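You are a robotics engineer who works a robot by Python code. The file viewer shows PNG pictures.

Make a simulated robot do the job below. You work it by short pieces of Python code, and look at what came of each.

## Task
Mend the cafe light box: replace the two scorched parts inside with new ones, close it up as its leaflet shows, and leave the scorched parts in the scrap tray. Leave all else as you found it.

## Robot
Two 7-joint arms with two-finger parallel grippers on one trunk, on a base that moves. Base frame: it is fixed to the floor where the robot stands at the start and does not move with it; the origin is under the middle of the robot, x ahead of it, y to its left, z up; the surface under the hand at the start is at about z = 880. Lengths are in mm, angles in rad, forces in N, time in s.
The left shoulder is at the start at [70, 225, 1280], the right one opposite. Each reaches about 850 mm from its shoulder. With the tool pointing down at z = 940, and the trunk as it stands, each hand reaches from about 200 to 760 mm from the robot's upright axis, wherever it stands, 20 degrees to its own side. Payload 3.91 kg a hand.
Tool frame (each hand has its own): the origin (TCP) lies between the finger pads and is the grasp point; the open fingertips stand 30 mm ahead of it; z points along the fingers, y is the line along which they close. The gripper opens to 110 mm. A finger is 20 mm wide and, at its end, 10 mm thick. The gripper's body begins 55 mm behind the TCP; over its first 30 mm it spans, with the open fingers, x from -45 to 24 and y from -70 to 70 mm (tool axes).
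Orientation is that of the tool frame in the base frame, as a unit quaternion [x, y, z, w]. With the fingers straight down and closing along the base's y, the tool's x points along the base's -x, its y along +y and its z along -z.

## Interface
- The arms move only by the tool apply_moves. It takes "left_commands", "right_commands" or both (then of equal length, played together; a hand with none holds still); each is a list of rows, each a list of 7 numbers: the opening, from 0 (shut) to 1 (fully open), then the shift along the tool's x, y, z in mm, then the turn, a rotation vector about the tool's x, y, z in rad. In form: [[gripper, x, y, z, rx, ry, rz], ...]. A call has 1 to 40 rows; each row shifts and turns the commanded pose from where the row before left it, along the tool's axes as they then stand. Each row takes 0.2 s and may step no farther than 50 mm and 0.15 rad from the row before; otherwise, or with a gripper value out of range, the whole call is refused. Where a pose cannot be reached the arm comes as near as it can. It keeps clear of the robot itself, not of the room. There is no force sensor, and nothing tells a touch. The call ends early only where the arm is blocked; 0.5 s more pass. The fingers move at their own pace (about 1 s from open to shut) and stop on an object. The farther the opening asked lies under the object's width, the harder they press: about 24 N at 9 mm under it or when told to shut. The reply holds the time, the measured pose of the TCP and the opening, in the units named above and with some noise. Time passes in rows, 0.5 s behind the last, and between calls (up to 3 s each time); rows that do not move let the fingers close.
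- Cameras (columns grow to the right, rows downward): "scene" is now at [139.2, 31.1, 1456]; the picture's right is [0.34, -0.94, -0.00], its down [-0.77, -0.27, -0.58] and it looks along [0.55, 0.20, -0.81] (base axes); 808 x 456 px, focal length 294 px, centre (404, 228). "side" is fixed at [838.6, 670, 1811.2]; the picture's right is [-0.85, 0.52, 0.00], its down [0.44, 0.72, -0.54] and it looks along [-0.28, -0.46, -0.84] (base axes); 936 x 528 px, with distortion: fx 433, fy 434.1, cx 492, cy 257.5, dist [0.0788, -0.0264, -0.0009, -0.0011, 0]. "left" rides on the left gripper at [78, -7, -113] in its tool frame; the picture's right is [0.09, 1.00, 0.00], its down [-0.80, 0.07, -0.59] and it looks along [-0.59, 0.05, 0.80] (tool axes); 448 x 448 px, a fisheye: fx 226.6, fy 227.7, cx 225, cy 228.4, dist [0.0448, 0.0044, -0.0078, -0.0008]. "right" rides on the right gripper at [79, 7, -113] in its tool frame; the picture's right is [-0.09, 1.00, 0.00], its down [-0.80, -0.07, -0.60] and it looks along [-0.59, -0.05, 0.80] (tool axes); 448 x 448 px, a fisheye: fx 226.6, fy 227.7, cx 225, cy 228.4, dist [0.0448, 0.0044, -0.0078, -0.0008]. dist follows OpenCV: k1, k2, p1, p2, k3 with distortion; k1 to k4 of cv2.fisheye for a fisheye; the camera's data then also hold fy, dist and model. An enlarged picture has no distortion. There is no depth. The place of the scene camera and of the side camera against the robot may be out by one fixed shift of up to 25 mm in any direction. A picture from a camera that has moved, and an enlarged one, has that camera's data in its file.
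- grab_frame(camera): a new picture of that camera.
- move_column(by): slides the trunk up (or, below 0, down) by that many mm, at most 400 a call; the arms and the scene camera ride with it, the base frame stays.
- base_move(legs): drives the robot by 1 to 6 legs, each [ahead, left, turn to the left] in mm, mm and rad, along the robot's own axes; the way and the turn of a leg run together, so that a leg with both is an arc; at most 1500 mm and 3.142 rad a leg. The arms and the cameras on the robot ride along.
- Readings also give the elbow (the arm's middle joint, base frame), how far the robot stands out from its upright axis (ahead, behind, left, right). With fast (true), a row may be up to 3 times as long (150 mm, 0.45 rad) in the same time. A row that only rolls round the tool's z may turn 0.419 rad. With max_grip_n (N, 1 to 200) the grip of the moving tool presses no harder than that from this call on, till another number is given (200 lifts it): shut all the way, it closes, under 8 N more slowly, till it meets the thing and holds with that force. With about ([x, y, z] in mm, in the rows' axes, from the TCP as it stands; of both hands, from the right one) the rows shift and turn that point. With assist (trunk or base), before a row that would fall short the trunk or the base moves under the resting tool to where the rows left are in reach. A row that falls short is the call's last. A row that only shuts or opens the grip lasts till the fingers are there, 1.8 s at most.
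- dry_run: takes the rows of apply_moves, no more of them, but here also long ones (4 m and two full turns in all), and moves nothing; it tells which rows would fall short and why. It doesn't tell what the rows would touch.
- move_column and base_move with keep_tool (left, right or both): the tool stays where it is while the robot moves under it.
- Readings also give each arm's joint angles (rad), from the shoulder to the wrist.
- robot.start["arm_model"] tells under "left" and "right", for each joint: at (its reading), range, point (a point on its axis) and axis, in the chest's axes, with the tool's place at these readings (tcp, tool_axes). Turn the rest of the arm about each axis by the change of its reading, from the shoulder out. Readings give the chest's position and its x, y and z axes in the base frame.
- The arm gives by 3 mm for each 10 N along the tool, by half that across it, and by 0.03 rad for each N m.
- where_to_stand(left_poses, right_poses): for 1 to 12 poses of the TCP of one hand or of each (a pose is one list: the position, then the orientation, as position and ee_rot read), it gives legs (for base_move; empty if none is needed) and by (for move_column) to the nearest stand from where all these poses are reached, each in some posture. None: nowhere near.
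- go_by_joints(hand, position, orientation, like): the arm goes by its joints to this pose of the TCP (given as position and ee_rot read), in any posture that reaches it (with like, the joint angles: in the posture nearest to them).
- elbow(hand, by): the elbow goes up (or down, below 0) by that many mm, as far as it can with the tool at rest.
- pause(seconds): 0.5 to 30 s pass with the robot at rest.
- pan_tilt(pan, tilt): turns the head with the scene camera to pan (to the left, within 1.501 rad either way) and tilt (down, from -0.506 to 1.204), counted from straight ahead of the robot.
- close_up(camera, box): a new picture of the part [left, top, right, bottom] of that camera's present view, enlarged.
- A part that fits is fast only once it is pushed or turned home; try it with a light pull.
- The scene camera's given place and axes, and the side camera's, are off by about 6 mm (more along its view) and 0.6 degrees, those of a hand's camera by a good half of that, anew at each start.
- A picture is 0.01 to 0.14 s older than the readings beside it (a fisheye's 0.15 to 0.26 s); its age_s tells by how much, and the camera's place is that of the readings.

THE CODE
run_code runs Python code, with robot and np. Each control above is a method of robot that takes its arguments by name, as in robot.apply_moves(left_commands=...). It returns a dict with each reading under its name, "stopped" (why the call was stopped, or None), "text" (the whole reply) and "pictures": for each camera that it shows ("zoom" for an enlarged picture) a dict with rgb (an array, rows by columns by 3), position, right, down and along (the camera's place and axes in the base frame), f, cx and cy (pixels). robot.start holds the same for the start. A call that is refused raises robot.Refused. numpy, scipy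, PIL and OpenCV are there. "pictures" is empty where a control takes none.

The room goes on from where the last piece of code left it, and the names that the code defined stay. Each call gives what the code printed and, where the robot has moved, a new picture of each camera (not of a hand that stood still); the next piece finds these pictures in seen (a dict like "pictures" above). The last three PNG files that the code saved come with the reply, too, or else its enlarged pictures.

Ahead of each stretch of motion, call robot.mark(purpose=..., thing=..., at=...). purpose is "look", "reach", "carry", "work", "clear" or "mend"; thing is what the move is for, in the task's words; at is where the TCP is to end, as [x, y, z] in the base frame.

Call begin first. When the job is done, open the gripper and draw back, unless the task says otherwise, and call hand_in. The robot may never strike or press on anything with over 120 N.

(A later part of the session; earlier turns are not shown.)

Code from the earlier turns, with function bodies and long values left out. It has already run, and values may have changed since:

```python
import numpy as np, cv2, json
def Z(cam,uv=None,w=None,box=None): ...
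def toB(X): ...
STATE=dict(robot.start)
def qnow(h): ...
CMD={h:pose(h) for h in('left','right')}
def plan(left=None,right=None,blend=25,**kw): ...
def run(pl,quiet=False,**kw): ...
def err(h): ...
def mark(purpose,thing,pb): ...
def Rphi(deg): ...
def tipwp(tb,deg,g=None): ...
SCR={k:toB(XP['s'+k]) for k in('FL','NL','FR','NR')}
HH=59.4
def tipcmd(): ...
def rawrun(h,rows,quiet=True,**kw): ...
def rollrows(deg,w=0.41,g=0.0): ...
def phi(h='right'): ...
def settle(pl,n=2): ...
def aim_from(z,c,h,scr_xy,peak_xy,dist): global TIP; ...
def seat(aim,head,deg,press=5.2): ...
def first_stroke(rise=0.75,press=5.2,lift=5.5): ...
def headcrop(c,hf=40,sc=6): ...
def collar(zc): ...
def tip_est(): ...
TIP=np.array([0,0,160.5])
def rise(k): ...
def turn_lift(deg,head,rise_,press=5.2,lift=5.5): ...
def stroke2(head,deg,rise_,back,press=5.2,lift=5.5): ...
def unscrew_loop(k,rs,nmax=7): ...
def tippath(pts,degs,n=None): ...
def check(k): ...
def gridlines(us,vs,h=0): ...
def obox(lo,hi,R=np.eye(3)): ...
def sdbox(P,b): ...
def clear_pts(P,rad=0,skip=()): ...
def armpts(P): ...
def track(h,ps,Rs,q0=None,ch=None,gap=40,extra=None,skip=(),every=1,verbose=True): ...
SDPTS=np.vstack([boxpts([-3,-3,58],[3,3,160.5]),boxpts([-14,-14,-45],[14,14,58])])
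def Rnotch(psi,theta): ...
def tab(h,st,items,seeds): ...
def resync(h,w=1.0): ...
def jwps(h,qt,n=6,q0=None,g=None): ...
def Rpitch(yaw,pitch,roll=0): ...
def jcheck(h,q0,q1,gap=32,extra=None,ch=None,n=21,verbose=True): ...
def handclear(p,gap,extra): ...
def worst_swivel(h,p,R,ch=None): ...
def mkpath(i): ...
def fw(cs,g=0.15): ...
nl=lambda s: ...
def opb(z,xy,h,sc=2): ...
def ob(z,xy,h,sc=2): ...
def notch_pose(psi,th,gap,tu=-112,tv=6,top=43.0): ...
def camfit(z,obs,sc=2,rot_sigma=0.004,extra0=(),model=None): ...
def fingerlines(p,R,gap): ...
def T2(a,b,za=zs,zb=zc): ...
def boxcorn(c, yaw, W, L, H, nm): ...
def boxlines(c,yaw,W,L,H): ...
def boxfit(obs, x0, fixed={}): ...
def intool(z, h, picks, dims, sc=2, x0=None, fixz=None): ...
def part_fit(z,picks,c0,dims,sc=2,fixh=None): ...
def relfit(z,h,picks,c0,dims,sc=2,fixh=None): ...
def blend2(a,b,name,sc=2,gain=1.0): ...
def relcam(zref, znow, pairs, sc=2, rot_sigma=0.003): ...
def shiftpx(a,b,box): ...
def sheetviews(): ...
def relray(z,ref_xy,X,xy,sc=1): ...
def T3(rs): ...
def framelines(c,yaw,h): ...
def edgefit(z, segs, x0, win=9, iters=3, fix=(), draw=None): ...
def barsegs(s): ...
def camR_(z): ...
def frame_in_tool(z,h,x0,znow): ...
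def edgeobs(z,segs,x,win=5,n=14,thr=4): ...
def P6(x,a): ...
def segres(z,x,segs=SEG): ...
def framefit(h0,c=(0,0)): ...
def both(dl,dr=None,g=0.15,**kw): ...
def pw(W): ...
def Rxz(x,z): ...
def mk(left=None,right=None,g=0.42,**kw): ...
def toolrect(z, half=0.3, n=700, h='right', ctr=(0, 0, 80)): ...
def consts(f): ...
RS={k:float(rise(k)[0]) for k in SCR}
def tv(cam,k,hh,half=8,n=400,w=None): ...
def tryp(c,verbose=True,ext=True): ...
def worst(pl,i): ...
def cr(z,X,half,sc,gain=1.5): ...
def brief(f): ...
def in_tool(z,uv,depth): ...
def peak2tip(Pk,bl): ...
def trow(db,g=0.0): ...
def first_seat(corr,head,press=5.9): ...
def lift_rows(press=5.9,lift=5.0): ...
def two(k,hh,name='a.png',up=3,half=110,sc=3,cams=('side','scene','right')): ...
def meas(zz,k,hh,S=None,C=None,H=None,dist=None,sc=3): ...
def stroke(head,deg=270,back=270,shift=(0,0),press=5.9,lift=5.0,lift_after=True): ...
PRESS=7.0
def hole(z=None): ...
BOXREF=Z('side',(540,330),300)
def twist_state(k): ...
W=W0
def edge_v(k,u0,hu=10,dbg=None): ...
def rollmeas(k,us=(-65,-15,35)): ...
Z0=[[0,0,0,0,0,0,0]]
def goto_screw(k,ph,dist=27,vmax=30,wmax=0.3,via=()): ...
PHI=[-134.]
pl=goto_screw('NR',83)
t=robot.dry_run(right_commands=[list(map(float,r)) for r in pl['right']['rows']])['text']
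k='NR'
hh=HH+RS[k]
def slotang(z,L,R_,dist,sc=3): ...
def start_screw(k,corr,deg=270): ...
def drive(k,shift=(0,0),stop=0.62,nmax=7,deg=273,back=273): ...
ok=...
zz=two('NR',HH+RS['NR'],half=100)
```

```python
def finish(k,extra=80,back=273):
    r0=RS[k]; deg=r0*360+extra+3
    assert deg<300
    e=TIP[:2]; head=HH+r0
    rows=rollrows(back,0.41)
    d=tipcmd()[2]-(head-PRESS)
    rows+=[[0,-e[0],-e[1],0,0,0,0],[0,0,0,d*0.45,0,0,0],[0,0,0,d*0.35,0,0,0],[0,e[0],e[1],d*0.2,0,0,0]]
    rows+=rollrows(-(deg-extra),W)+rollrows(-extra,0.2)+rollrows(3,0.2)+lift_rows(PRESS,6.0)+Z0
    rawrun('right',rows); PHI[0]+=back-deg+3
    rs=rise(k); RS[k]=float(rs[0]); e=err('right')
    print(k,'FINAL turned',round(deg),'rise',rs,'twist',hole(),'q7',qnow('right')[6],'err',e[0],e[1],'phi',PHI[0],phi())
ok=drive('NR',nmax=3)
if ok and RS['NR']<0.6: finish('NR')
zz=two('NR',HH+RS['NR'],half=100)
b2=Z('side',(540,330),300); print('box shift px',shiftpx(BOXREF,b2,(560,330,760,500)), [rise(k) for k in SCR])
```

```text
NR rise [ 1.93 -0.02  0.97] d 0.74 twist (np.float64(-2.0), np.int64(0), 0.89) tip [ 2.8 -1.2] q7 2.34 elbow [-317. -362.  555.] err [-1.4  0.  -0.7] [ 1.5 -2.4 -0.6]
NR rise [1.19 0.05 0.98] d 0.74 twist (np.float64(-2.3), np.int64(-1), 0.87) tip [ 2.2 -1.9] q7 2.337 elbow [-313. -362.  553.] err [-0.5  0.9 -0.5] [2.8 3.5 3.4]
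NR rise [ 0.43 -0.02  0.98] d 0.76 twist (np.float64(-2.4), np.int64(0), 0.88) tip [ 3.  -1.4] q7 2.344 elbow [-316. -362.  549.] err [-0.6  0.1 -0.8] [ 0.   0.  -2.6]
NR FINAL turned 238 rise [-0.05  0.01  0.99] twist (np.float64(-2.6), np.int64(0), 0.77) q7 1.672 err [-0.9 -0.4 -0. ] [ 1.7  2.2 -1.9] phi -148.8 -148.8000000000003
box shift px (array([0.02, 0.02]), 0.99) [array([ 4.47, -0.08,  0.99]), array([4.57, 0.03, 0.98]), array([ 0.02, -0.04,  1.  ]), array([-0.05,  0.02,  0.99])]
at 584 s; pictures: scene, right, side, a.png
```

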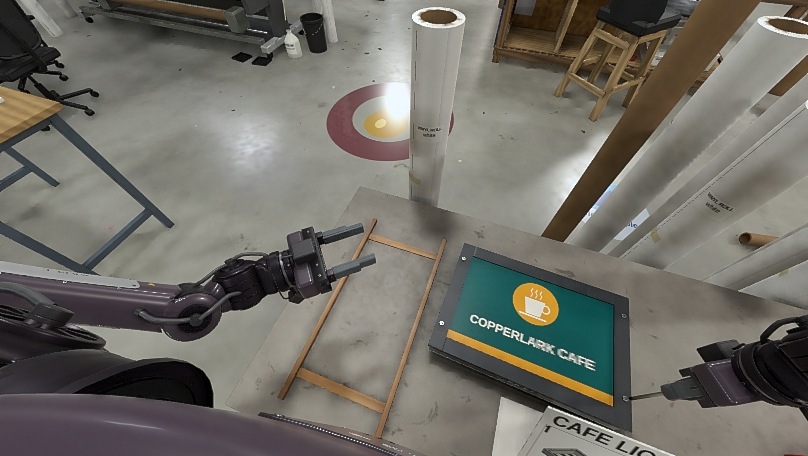

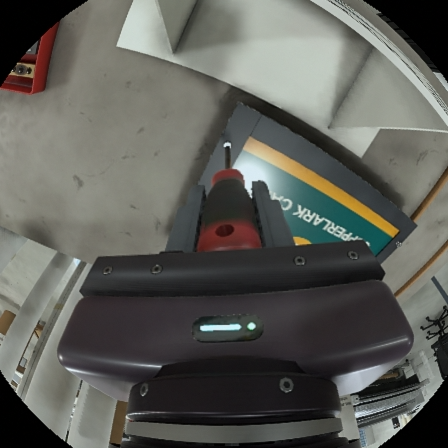

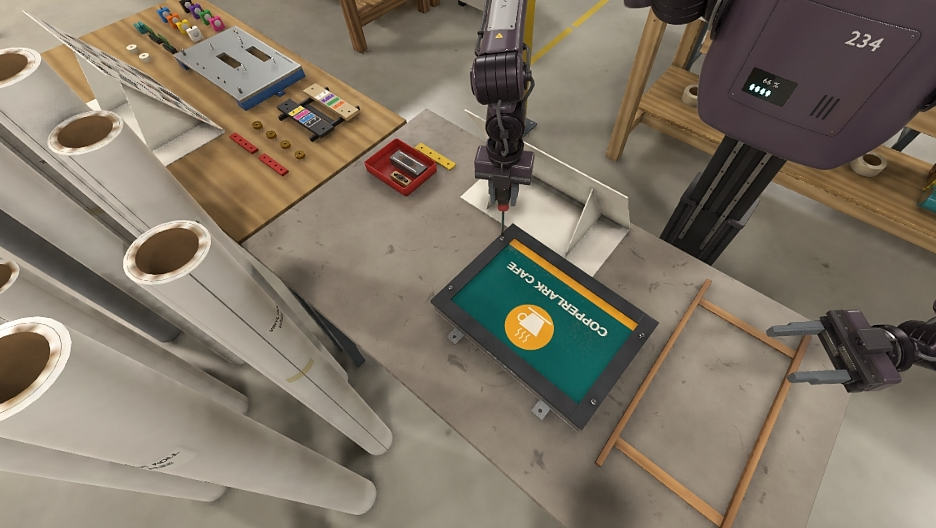

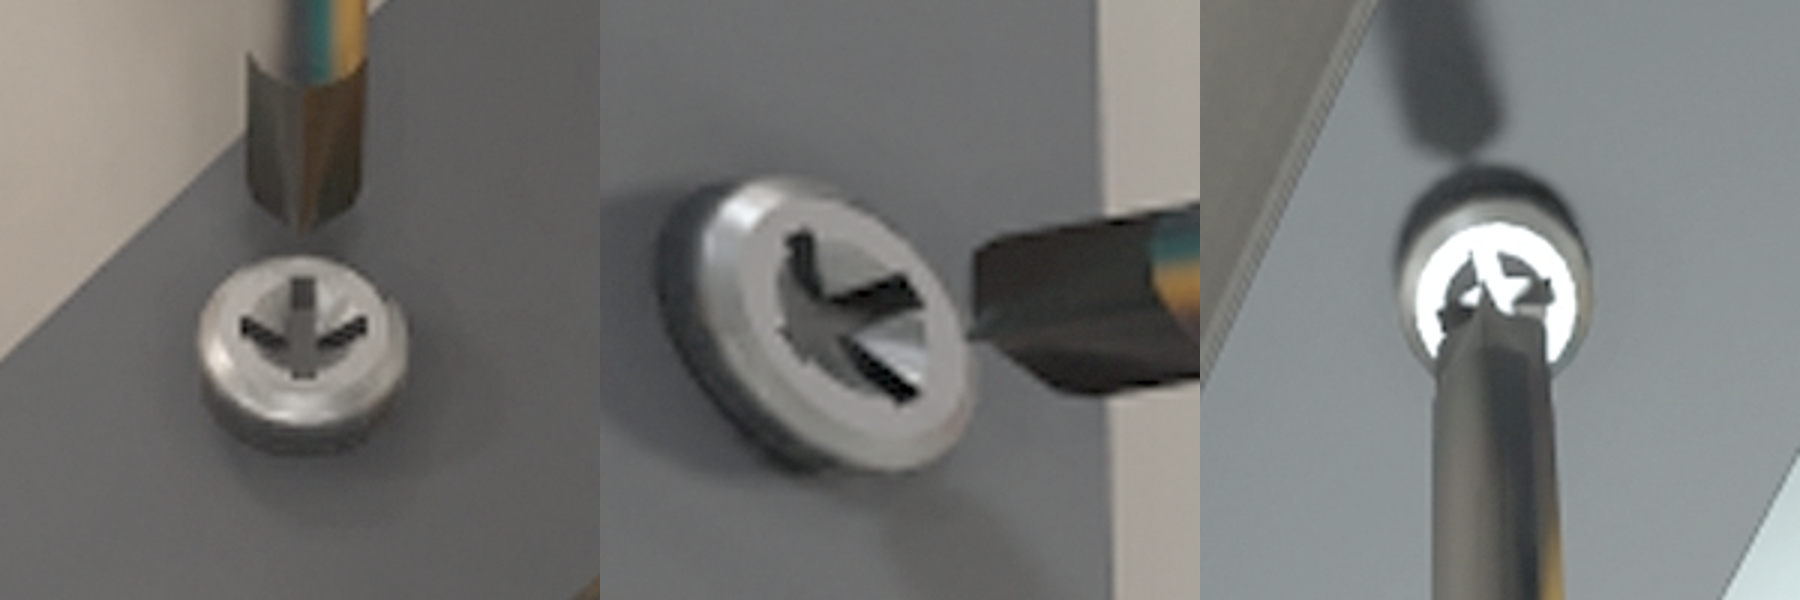

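```python
BL=6.
pl=goto_screw('NL',139,via=[(-60,0,100)],vmax=38,wmax=0.36)
print(len(pl['right']['rows']))
q=track('right',pl['right']['ps'],pl['right']['Rs'],gap=33,extra=SDPTS,every=3)
t=robot.dry_run(right_commands=[list(map(float,r)) for r in pl['right']['rows']])['text']; print(t[:200])
if 'every row is in reach' in t:
    mark('carry','screwdriver',(SCR['NL'][0],SCR['NL'][1],HH+RS['NL']+27+160))
    run(pl,fast=True); PHI[0]=139
    resync('right',0.0)
    zz=two('NL',HH+RS['NL'],up=12,half=110,sc=3,cams=('side','scene','right'))
```

```text
19
0 0.1 0.05 [ 1.38  1.46 -1.58  2.11 -1.41 -0.12  1.66] [-311. -363.  559.] arm (147, 'board') hand (70, 'board') load (32, 'box')
3 0.0 0.2 [ 1.93  1.17 -2.18  2.17 -1.26 -0.04  0.95] [-235. -332.  605.] arm (160, 'board') hand (81, 'board') load (37, 'box')
6 0.0 0.3 [ 1.94  0.85 -2.19  2.14 -1.17  0.03  0.19] [-167. -274.  635.] arm (173, 'board') hand (104, 'board') load (42, 'box')
9 0.0 0.38 [ 1.94  0.56 -2.16  2.09 -1.09  0.09 -0.61] [-121. -202.  654.] arm (175, 'board') hand (106, 'board') load (42, 'box')
12 0.0 0.44 [ 1.94  0.28 -2.13  2.   -1.02  0.15 -1.44] [ -97. -121.  665.] arm (187, 'board') hand (117, 'board') load (40, 'box')
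15 0.0 0.46 [ 1.93  0.09 -2.09  1.89 -1.    0.2  -2.09] [-93. -63. 666.] arm (212, 'board') hand (149, 'board') load (39, 'box')
18 0.0 0.45 [ 1.91  0.07 -2.08  1.87 -1.01  0.19 -2.18] [-91. -58. 659.] arm (212, 'board') hand (153, 'board') load (35, 'box')
every row is in reach
right err (array([-1.2, -0.4, -1.1]), array([-2. , -3.5,  3.6]))
right tcp [-91.574 191.656 250.117] z [ 0.003 -0.002 -1.   ] x [-0.757  0.653 -0.004] gap 32.6 q [ 1.89   0.091 -2.056  1.887 -1.045  0.161 -2.183] elbow [-91. -64. 653.]
base [-462.175  151.696] 0.054 chest [49.3, 383.6, 1447.0] t 588.8
right resync [-0.8 -0.1 -0.8] [-1.6 -3.   2.9]
at 589 s; pictures: scene, right, left, side, a.png
```

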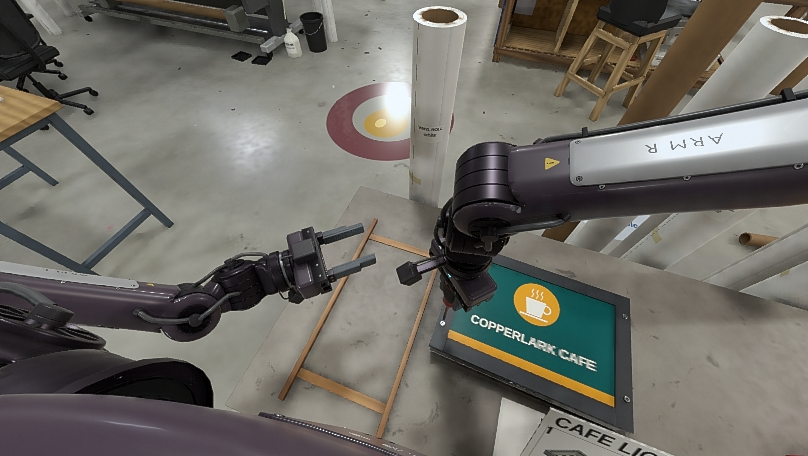

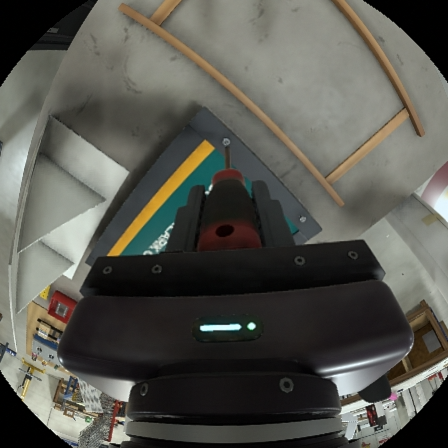

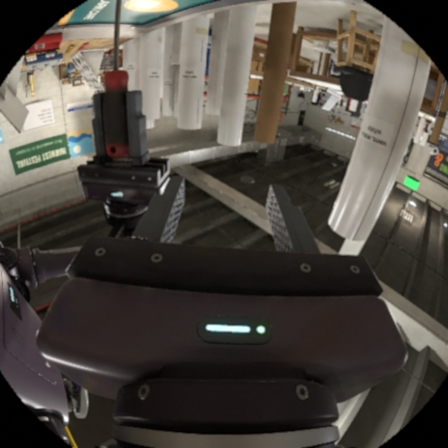

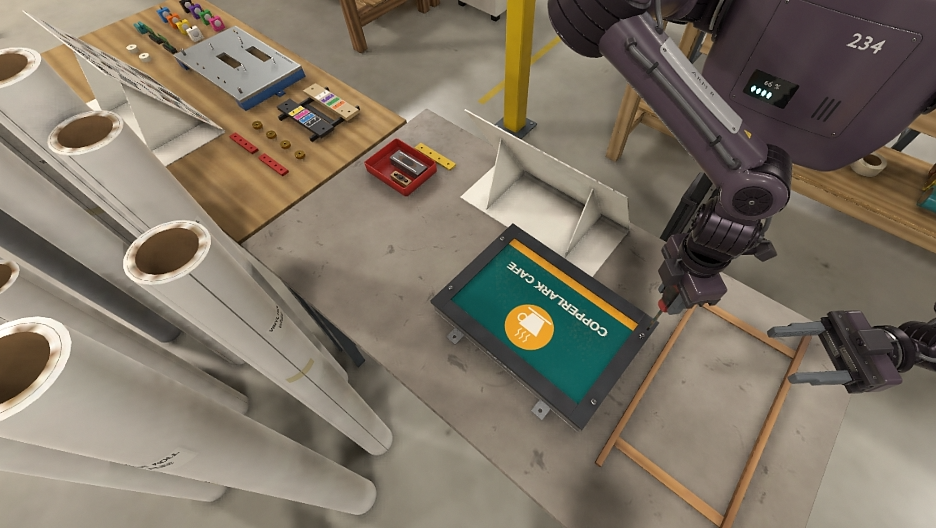

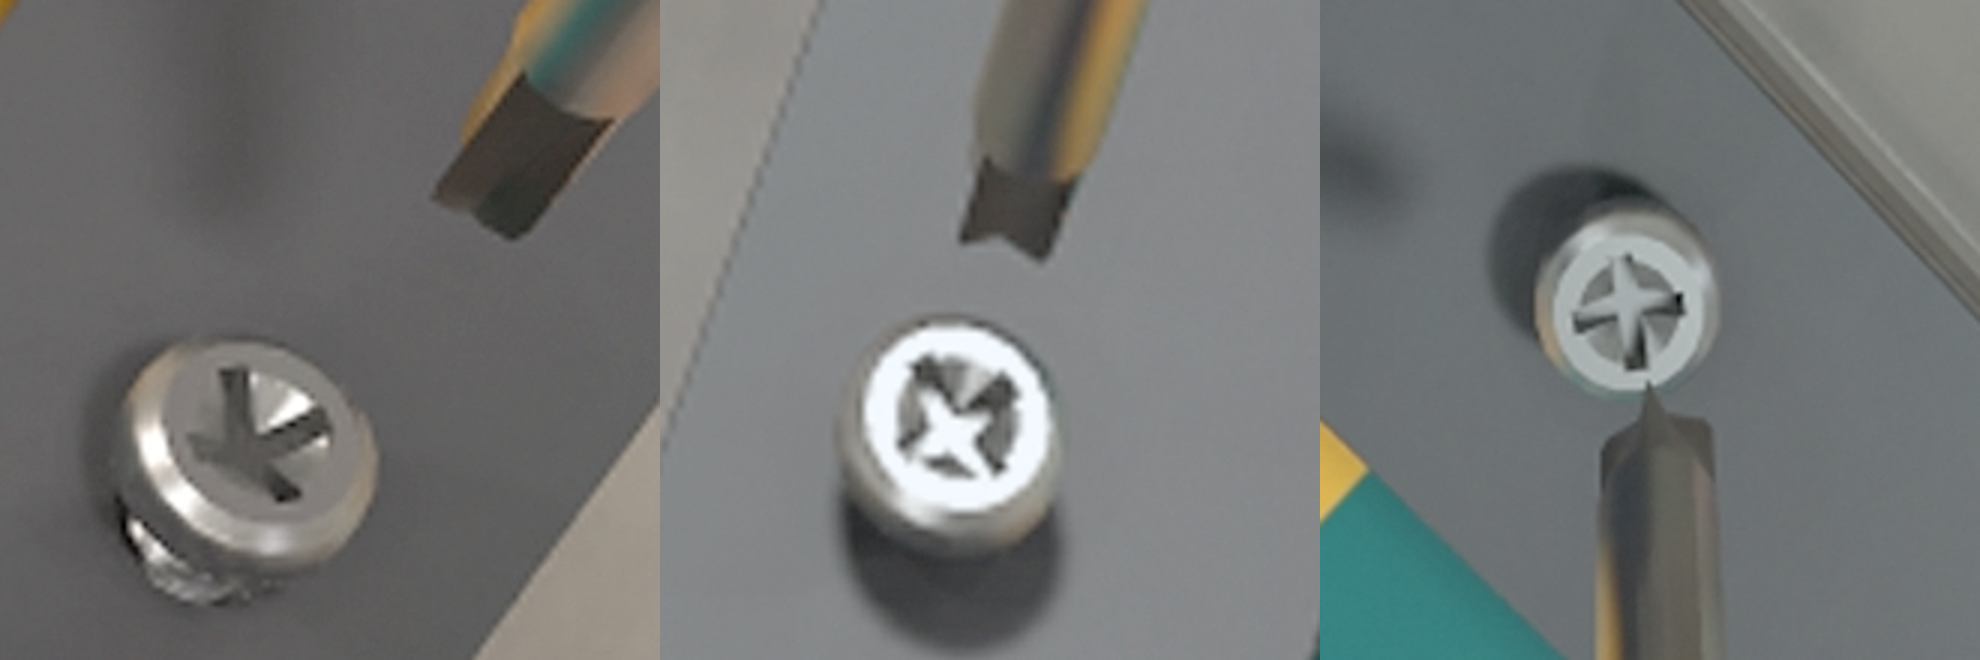

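```python
k='NL'; hh=HH+RS[k]
rel=meas(zz,k,hh,S=((260,433),(484,202)),C=((299,417),(349,227)),H=((309,313),(329,381),(282,443),(392,420)))
print('slot in tool',slotang(zz[2],(254,324),(364,303),27),'cmd height',tipcmd()[2]-hh)
meas(zz,k,hh,H=((309,313),(329,381),(282,443),(392,420)),dist=27.5)
print(toB(CMD['right'][0]),SCR[k])
```

```text
side/scene: tip-screw [-0.25  1.3  27.6 ] [0.58 0.58]
blade 6.6 wing mid [0.15 0.17]
hand: tip in tool [-0.2   0.31] screw in tool [-2.47 -1.41] tip-screw (box) [-0.59  2.78] axis-screw [-0.94  2.68]
slot in tool 5.4 cmd height 27.00000000000002
blade 6.6 wing mid [0.15 0.17]
hand: tip in tool [-0.2   0.31] screw in tool [-2.44 -1.4 ] tip-screw (box) [-0.57  2.76] axis-screw [-0.92  2.66]
[-90.381 192.03  251.18 ] [-90.165 191.975  59.475]
at 589 s; pictures: none, as the robot has not moved
```

```python
c=SCR['NL']; head=HH+RS['NL']
mark('work','screw',(c[0],c[1],head-PRESS+TIP[2]))
rawrun('right',[trow([0.3,-1.3,-12]),trow([0.1,-0.6,-8]),trow([0,0,-3])]+Z0)
print(err('right'))
zz=two('NL',head,half=100)
```

```text
(array([ 0.1,  0.2, -1. ]), array([-2. , -3.5,  3.6]))
at 590 s; pictures: scene, right, side, a.png
```

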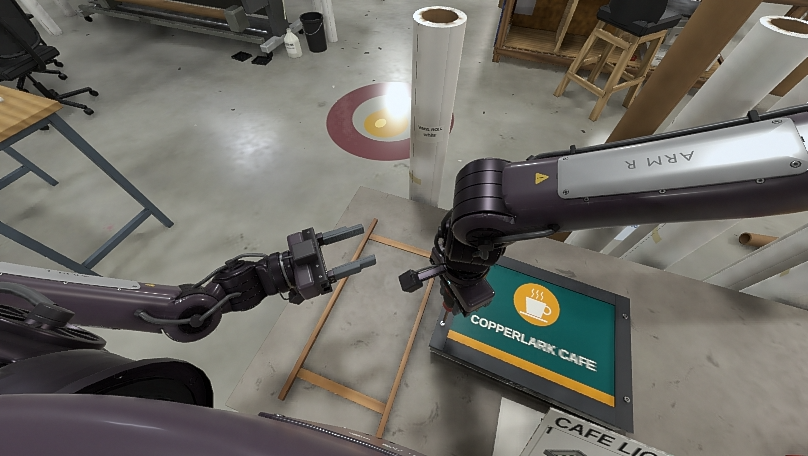

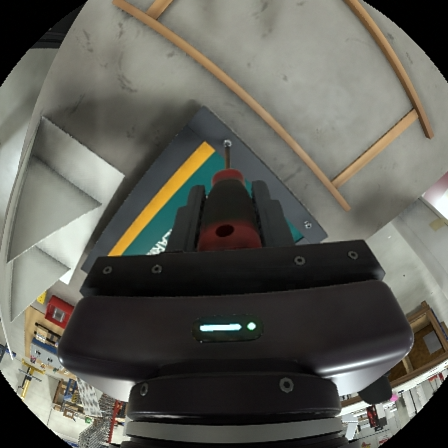

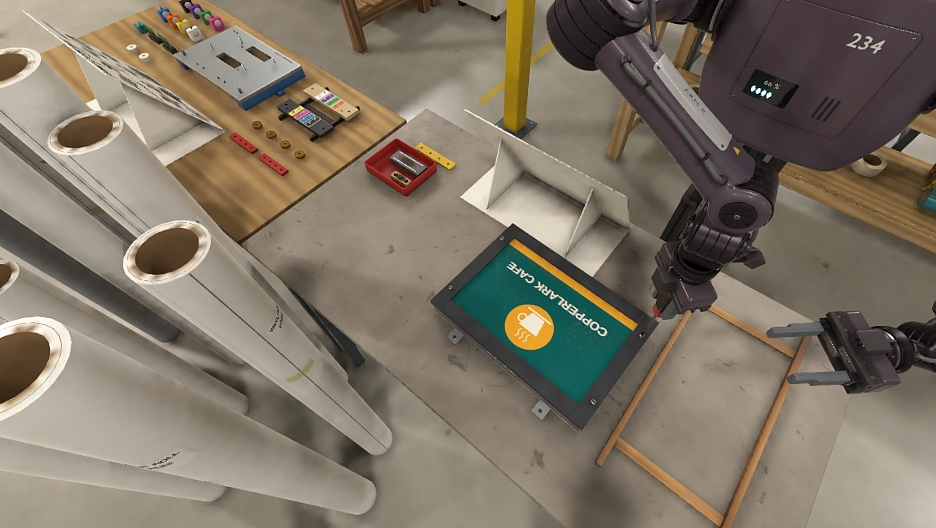

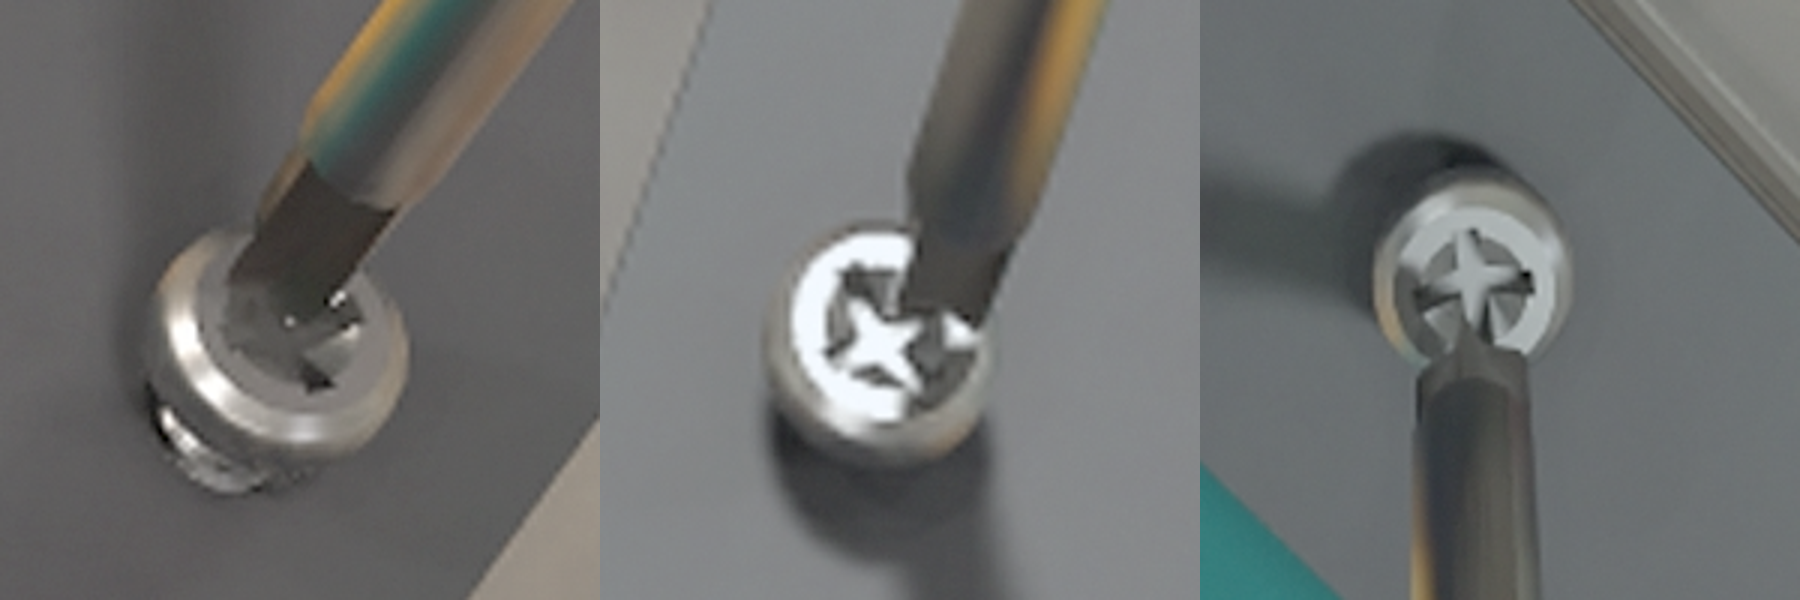

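```python
rel=meas(zz,'NL',head,S=((292,325),(281,284)),C=((286,325),(345,293)),H=((274,290),(266,313),(219,374),(328,351)))
print(tipcmd()[2]-head)
```

```text
side/scene: tip-screw [ 1.01 -1.71  4.28] [0.35 0.35]
blade 6.7 wing mid [0.08 0.25]
hand: tip in tool [-0.32  0.41] screw in tool [1.21 0.45] tip-screw (box) [ 1.13 -1.03] axis-screw [ 0.62 -1.13]
4.000000000000021
at 590 s; pictures: none, as the robot has not moved
```

```python
d=tipcmd()[2]-(head-PRESS)
rows=[trow([-0.6,0.7,-0.5]),trow([0,0,-4]),trow([0,0,-3.5]),trow([0,0,-(d-8)])]
rawrun('right',rows)
print(err('right'),tip_est()[0])
zz=two('NL',head,half=100)
```

```text
(array([ 0.4, -0.3,  3. ]), array([-1.7,  1. ,  3.6])) [2.211 0.002]
at 592 s; pictures: scene, right, left, side, a.png
```

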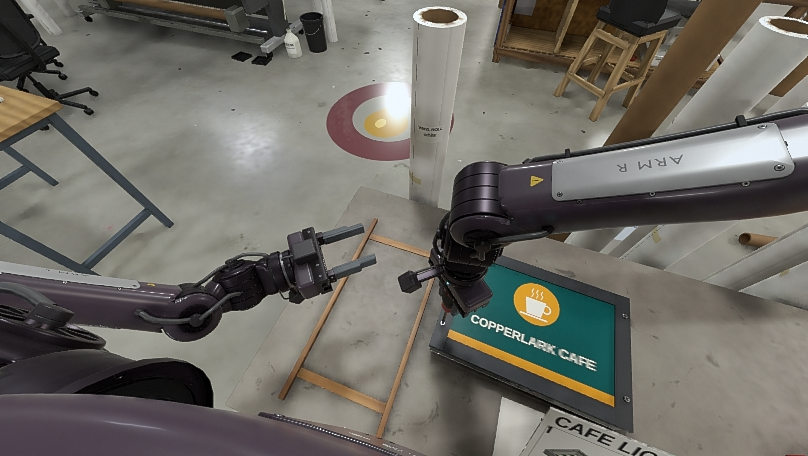

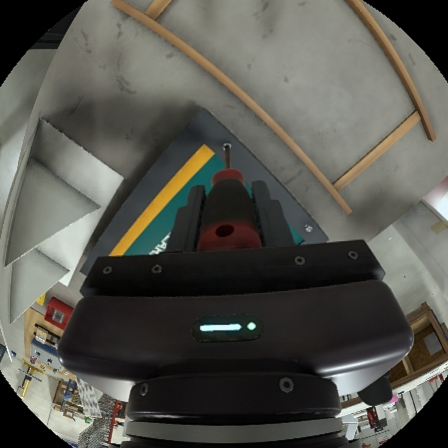

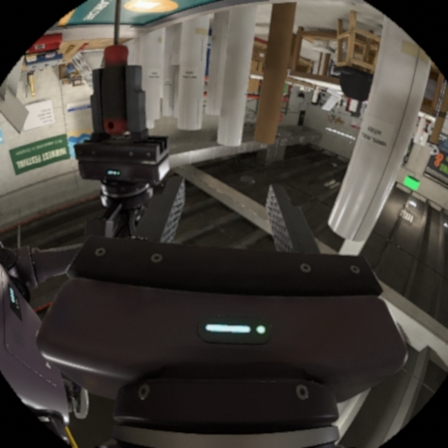

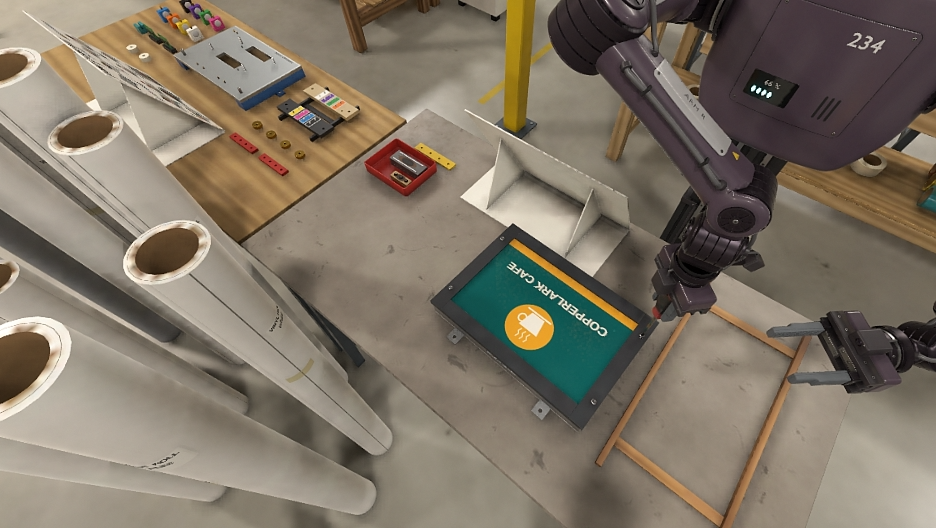

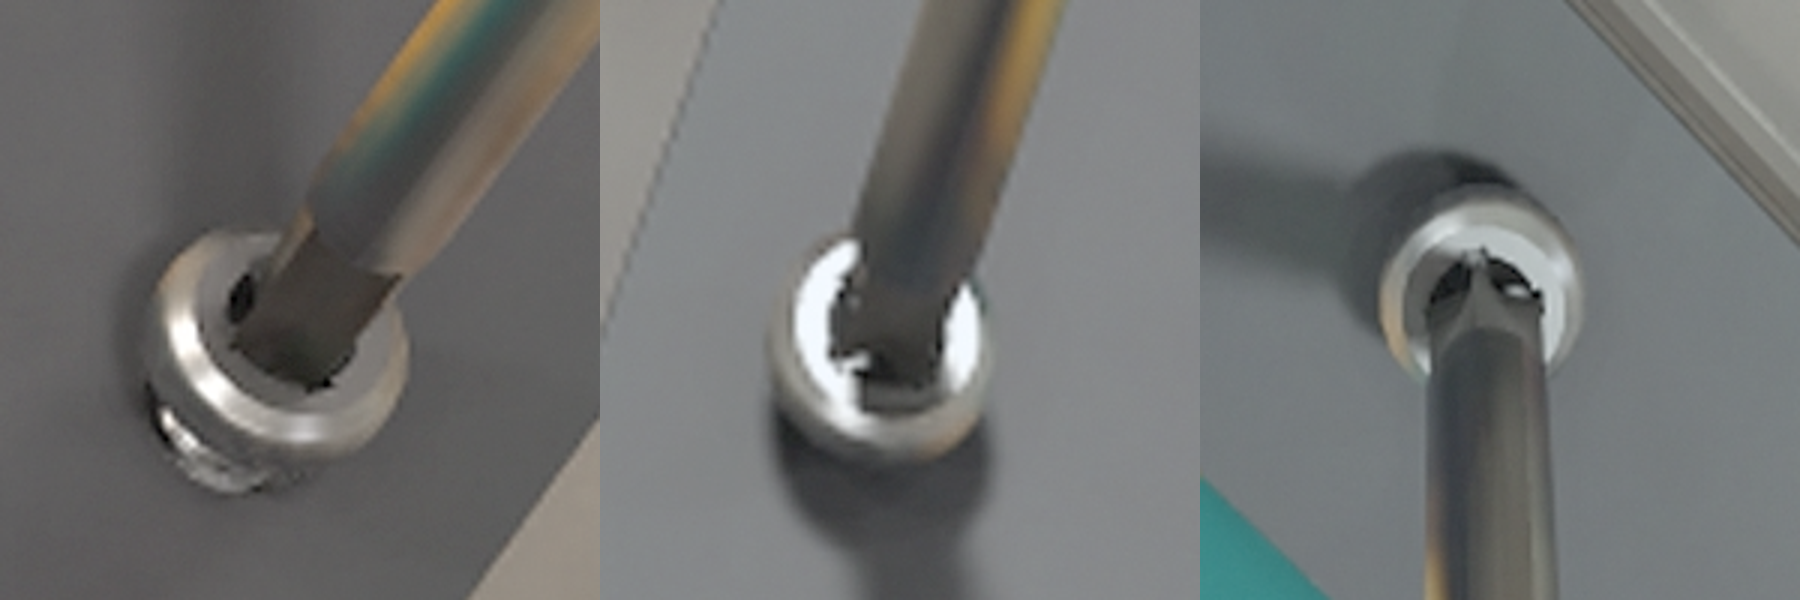

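```python
rawrun('right',rollrows(-270,W)+lift_rows(PRESS,4.5)); PHI[0]-=270
r0=RS['NL']; rs=rise('NL'); RS['NL']=float(rs[0]); print(rs,r0-RS['NL'],err('right'),hole(),qnow('right'))
if abs(r0-RS['NL']-0.75)<0.2: ok=drive('NL',nmax=1)
zz=two('NL',HH+RS['NL'],half=100)
```

```text
[3.83 0.02 0.98] 0.75 (array([-0.4,  0.5, -0.8]), array([-0.5,  1.9, -0.8])) (np.float64(-2.7), np.int64(0), 0.8) [ 1.639  0.162 -1.89   1.817 -1.255 -0.01   2.412]
NL rise [3.07 0.02 0.98] d 0.76 twist (np.float64(-2.9), np.int64(0), 0.81) tip [ 2.2 -0.7] q7 2.426 elbow [-80. -83. 588.] err [-0.4 -0.3  0.5] [-4.4  0.8 -4.2]
at 604 s; pictures: scene, right, left, side, a.png
```

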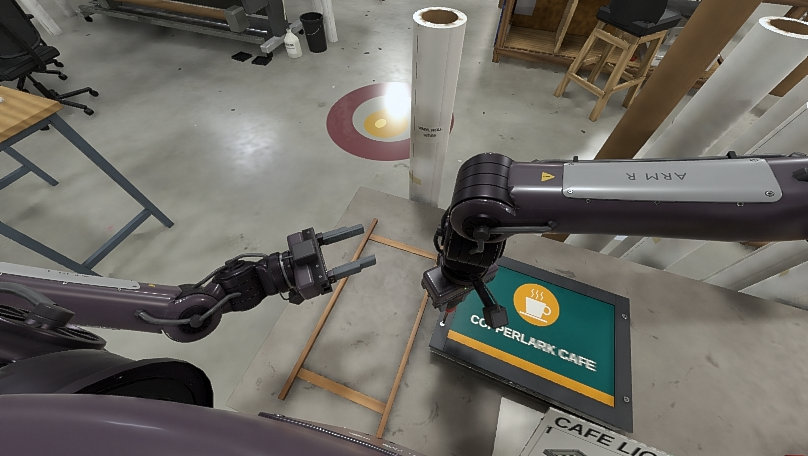

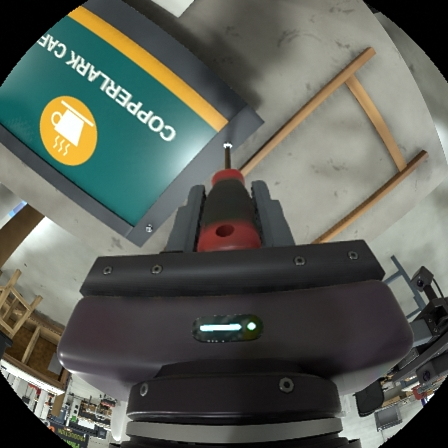

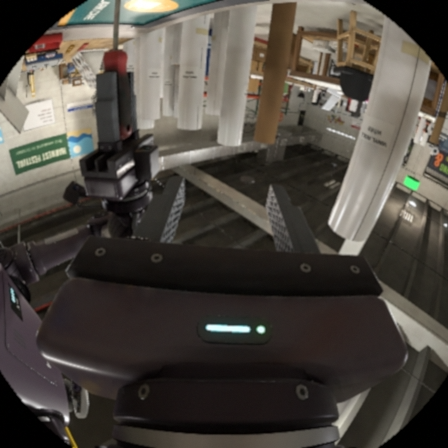

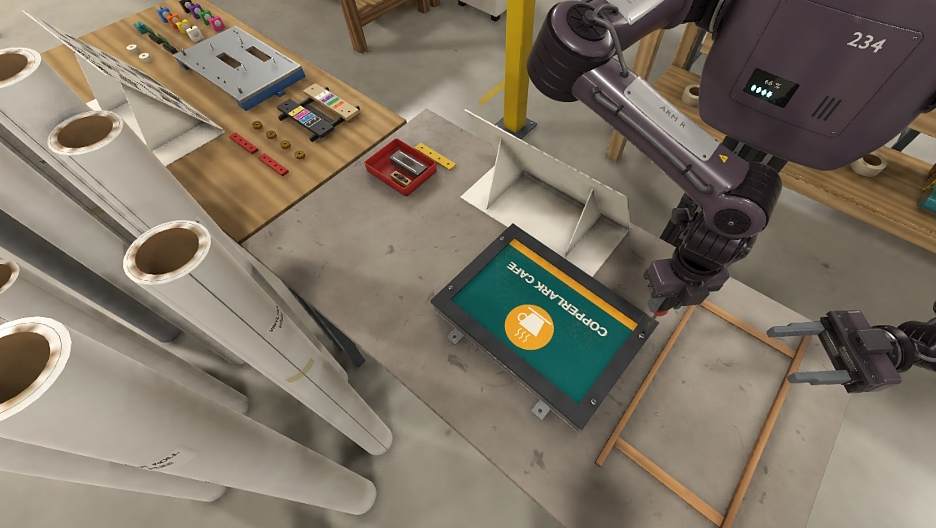

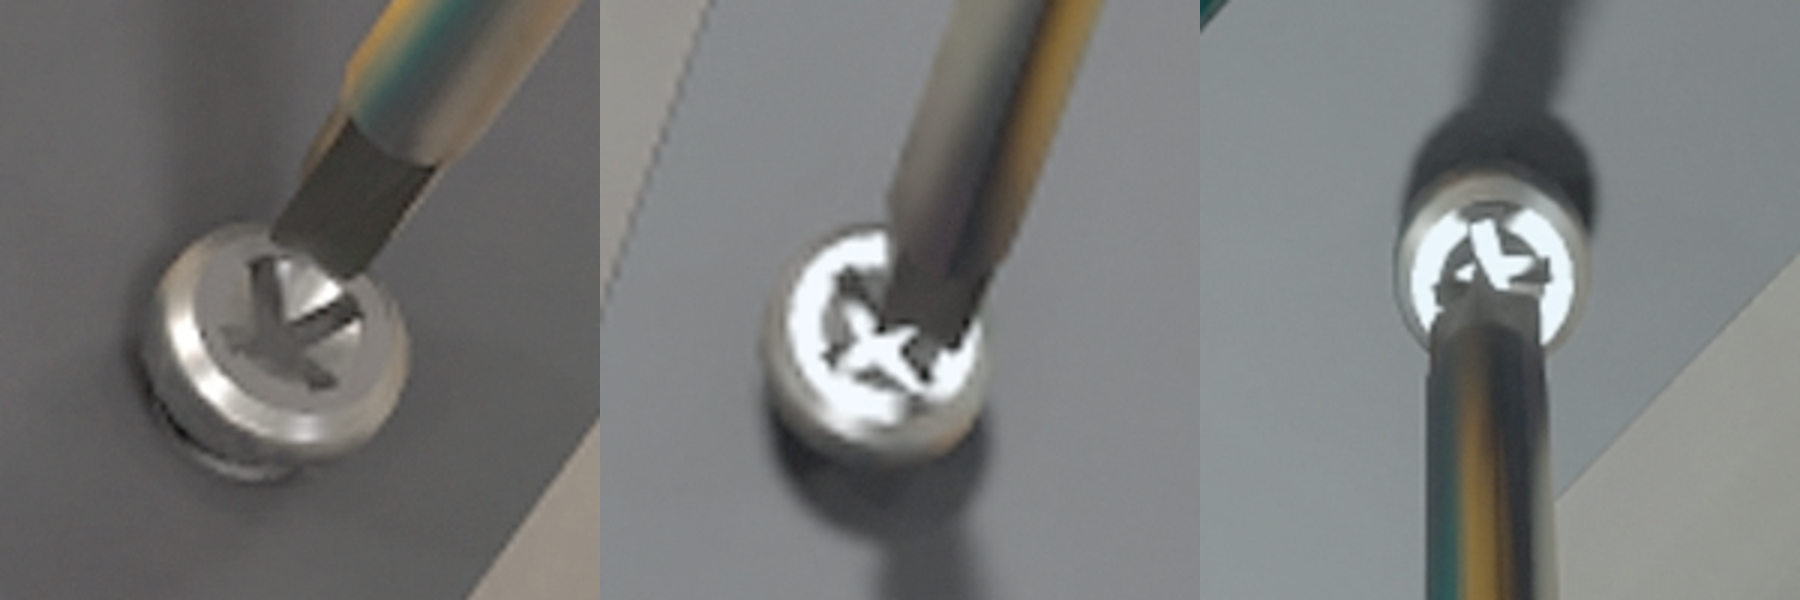

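```python
ok=drive('NL',shift=(0,0.3),nmax=4)
if ok and RS['NL']<0.25: finish('NL',back=93)
zz=two('NL',HH+RS['NL'],half=100)
b2=Z('side',(540,330),300); print('box shift px',shiftpx(BOXREF,b2,(400,250,600,420)), [rise(k) for k in SCR])
```

```text
NL rise [ 2.32 -0.02  0.98] d 0.75 twist (np.float64(-2.9), np.int64(0), 0.81) tip [ 2.3 -0.7] q7 2.416 elbow [-81. -86. 581.] err [-1.3  0.4  0.1] [-4.4  0.8  1.9]
NL rise [1.56 0.04 0.98] d 0.76 twist (np.float64(-3.0), np.int64(0), 0.83) tip [ 2.1 -0.7] q7 2.414 elbow [-79. -85. 575.] err [-2.1  1.2  0.2] [ 4.4 -0.8  4.7]
NL rise [0.82 0.   0.99] d 0.74 twist (np.float64(-3.3), np.int64(1), 0.77) tip [ 2.4 -0.7] q7 2.417 elbow [-78. -80. 583.] err [-0.8  0.2 -1.1] [-3.8 -1.1  1.9]
NL rise [0.08 0.03 0.99] d 0.74 twist (np.float64(-3.6), np.int64(0), 0.78) tip [ 2.1 -0.7] q7 2.429 elbow [-80. -80. 586.] err [-1.   0.5 -0.5] [-3.   3.3  1.9]
NL FINAL turned 112 rise [-0.21  0.02  0.99] twist (np.float64(-4.0), np.int64(0), 0.69) q7 2.691 err [-0.9 -0.3  0.3] [-5.9 -0.8 -0.1] phi -146.8 -146.80000000000024
box shift px (array([-0.  ,  0.01]), 1.0) [array([ 4.46, -0.09,  0.99]), array([-0.21,  0.02,  0.99]), array([ 0.03, -0.04,  1.  ]), array([-0.02,  0.01,  1.  ])]
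at 639 s; pictures: scene, right, left, side, a.png
```

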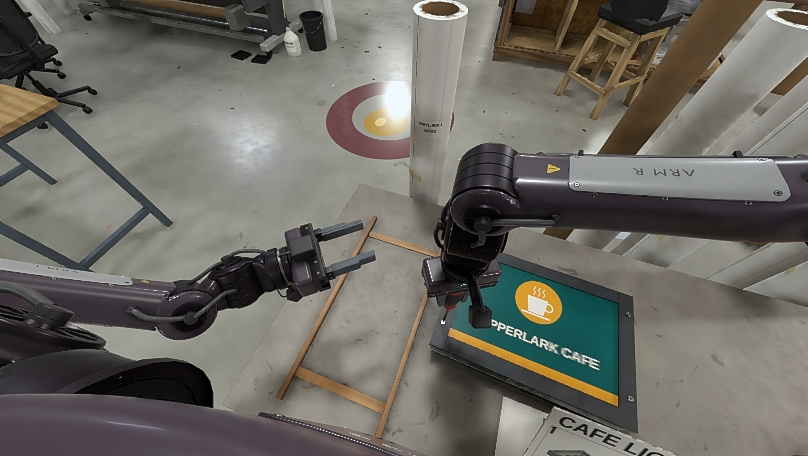

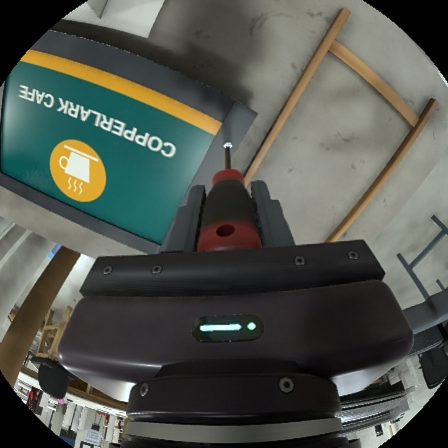

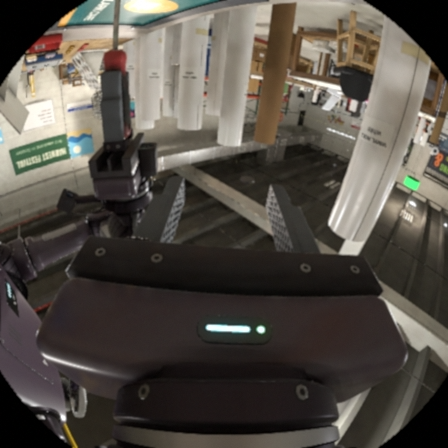

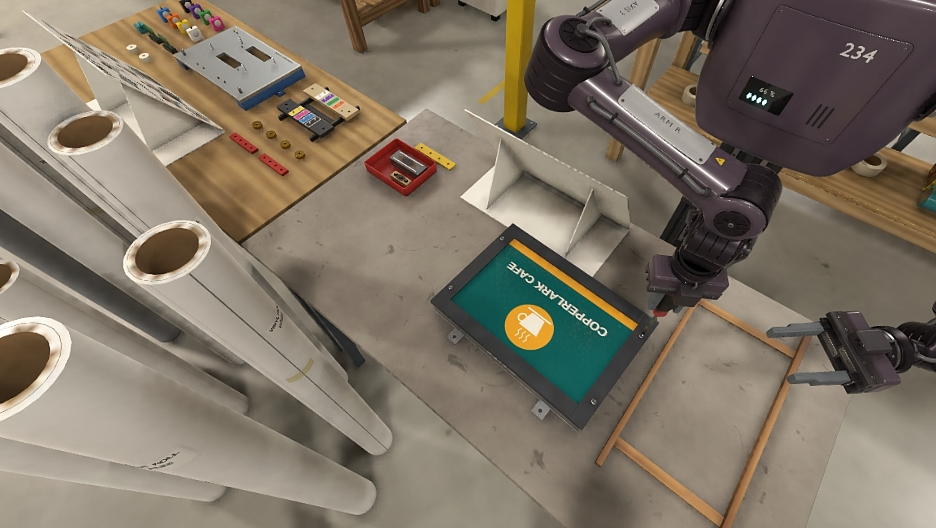

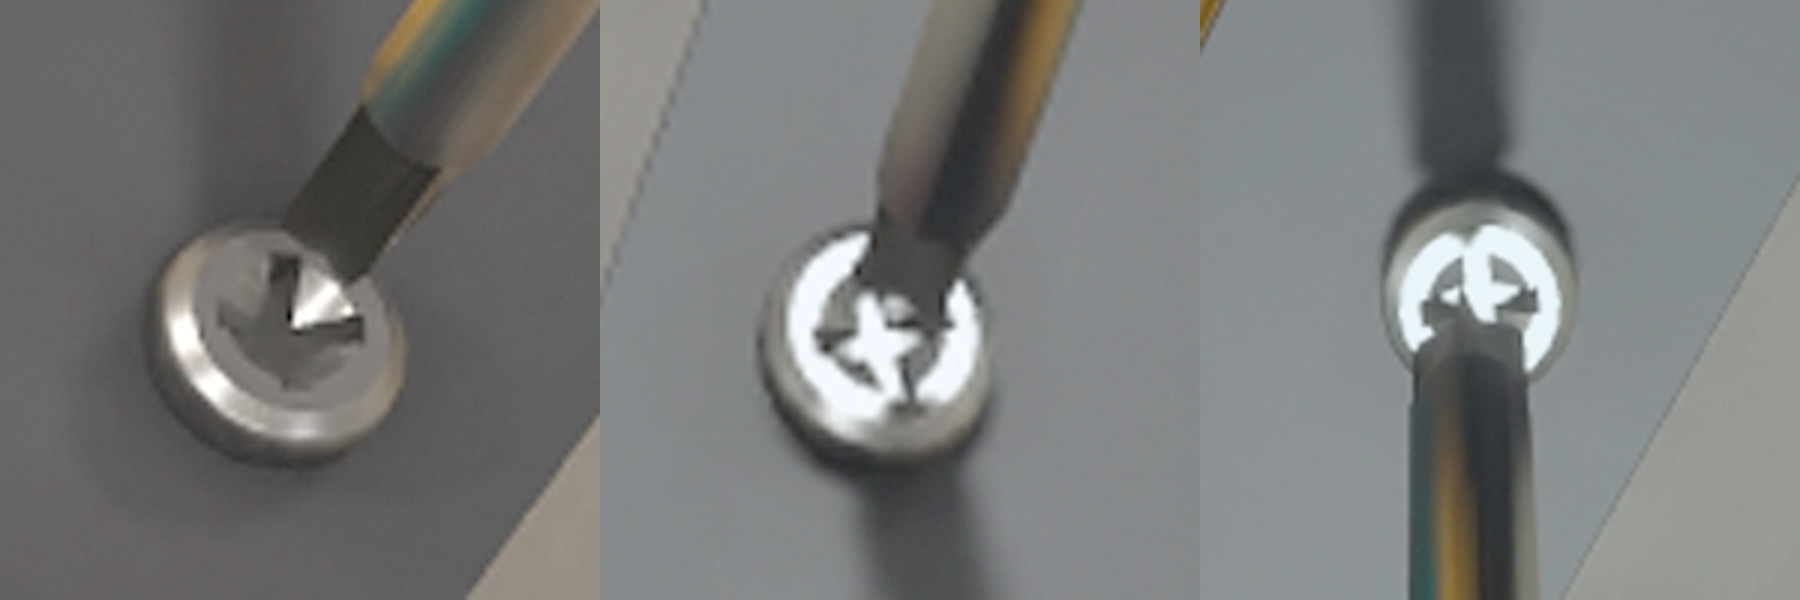

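```python
def finish(k,home=0.0,extra=80,back=273):
    r0=RS[k]; deg=(r0-home)*360+extra+3
    assert deg<300
    e=TIP[:2]; head=HH+r0
    rows=rollrows(back,0.41)
    d=tipcmd()[2]-(head-PRESS)
    rows+=[[0,-e[0],-e[1],0,0,0,0],[0,0,0,d*0.45,0,0,0],[0,0,0,d*0.35,0,0,0],[0,e[0],e[1],d*0.2,0,0,0]]
    rows+=rollrows(-(deg-extra),W)+rollrows(-extra,0.2)+rollrows(3,0.2)+lift_rows(PRESS,6.0)+Z0
    rawrun('right',rows); PHI[0]+=back-deg+3
    rs=rise(k); RS[k]=float(rs[0]); e=err('right')
    print(k,'FINAL turned',round(deg),'free sink would be',round(r0-(deg-3)/360,2),'rise',rs,'twist',hole(),'q7',qnow('right')[6],'err',e[0],e[1],'phi',PHI[0],phi())
finish('NL',home=-0.47,back=180)
zz=two('NL',HH+RS['NL'],half=100)
```

```text
NL FINAL turned 177 free sink would be -0.69 rise [-0.4   0.02  0.99] twist (np.float64(-4.0), np.int64(0), 0.68) q7 2.583 err [-0.8 -0.6  0.1] [1.6 2.3 1. ] phi -140.40000000000003 -140.40000000000026
at 645 s; pictures: scene, right, left, side, a.png
```

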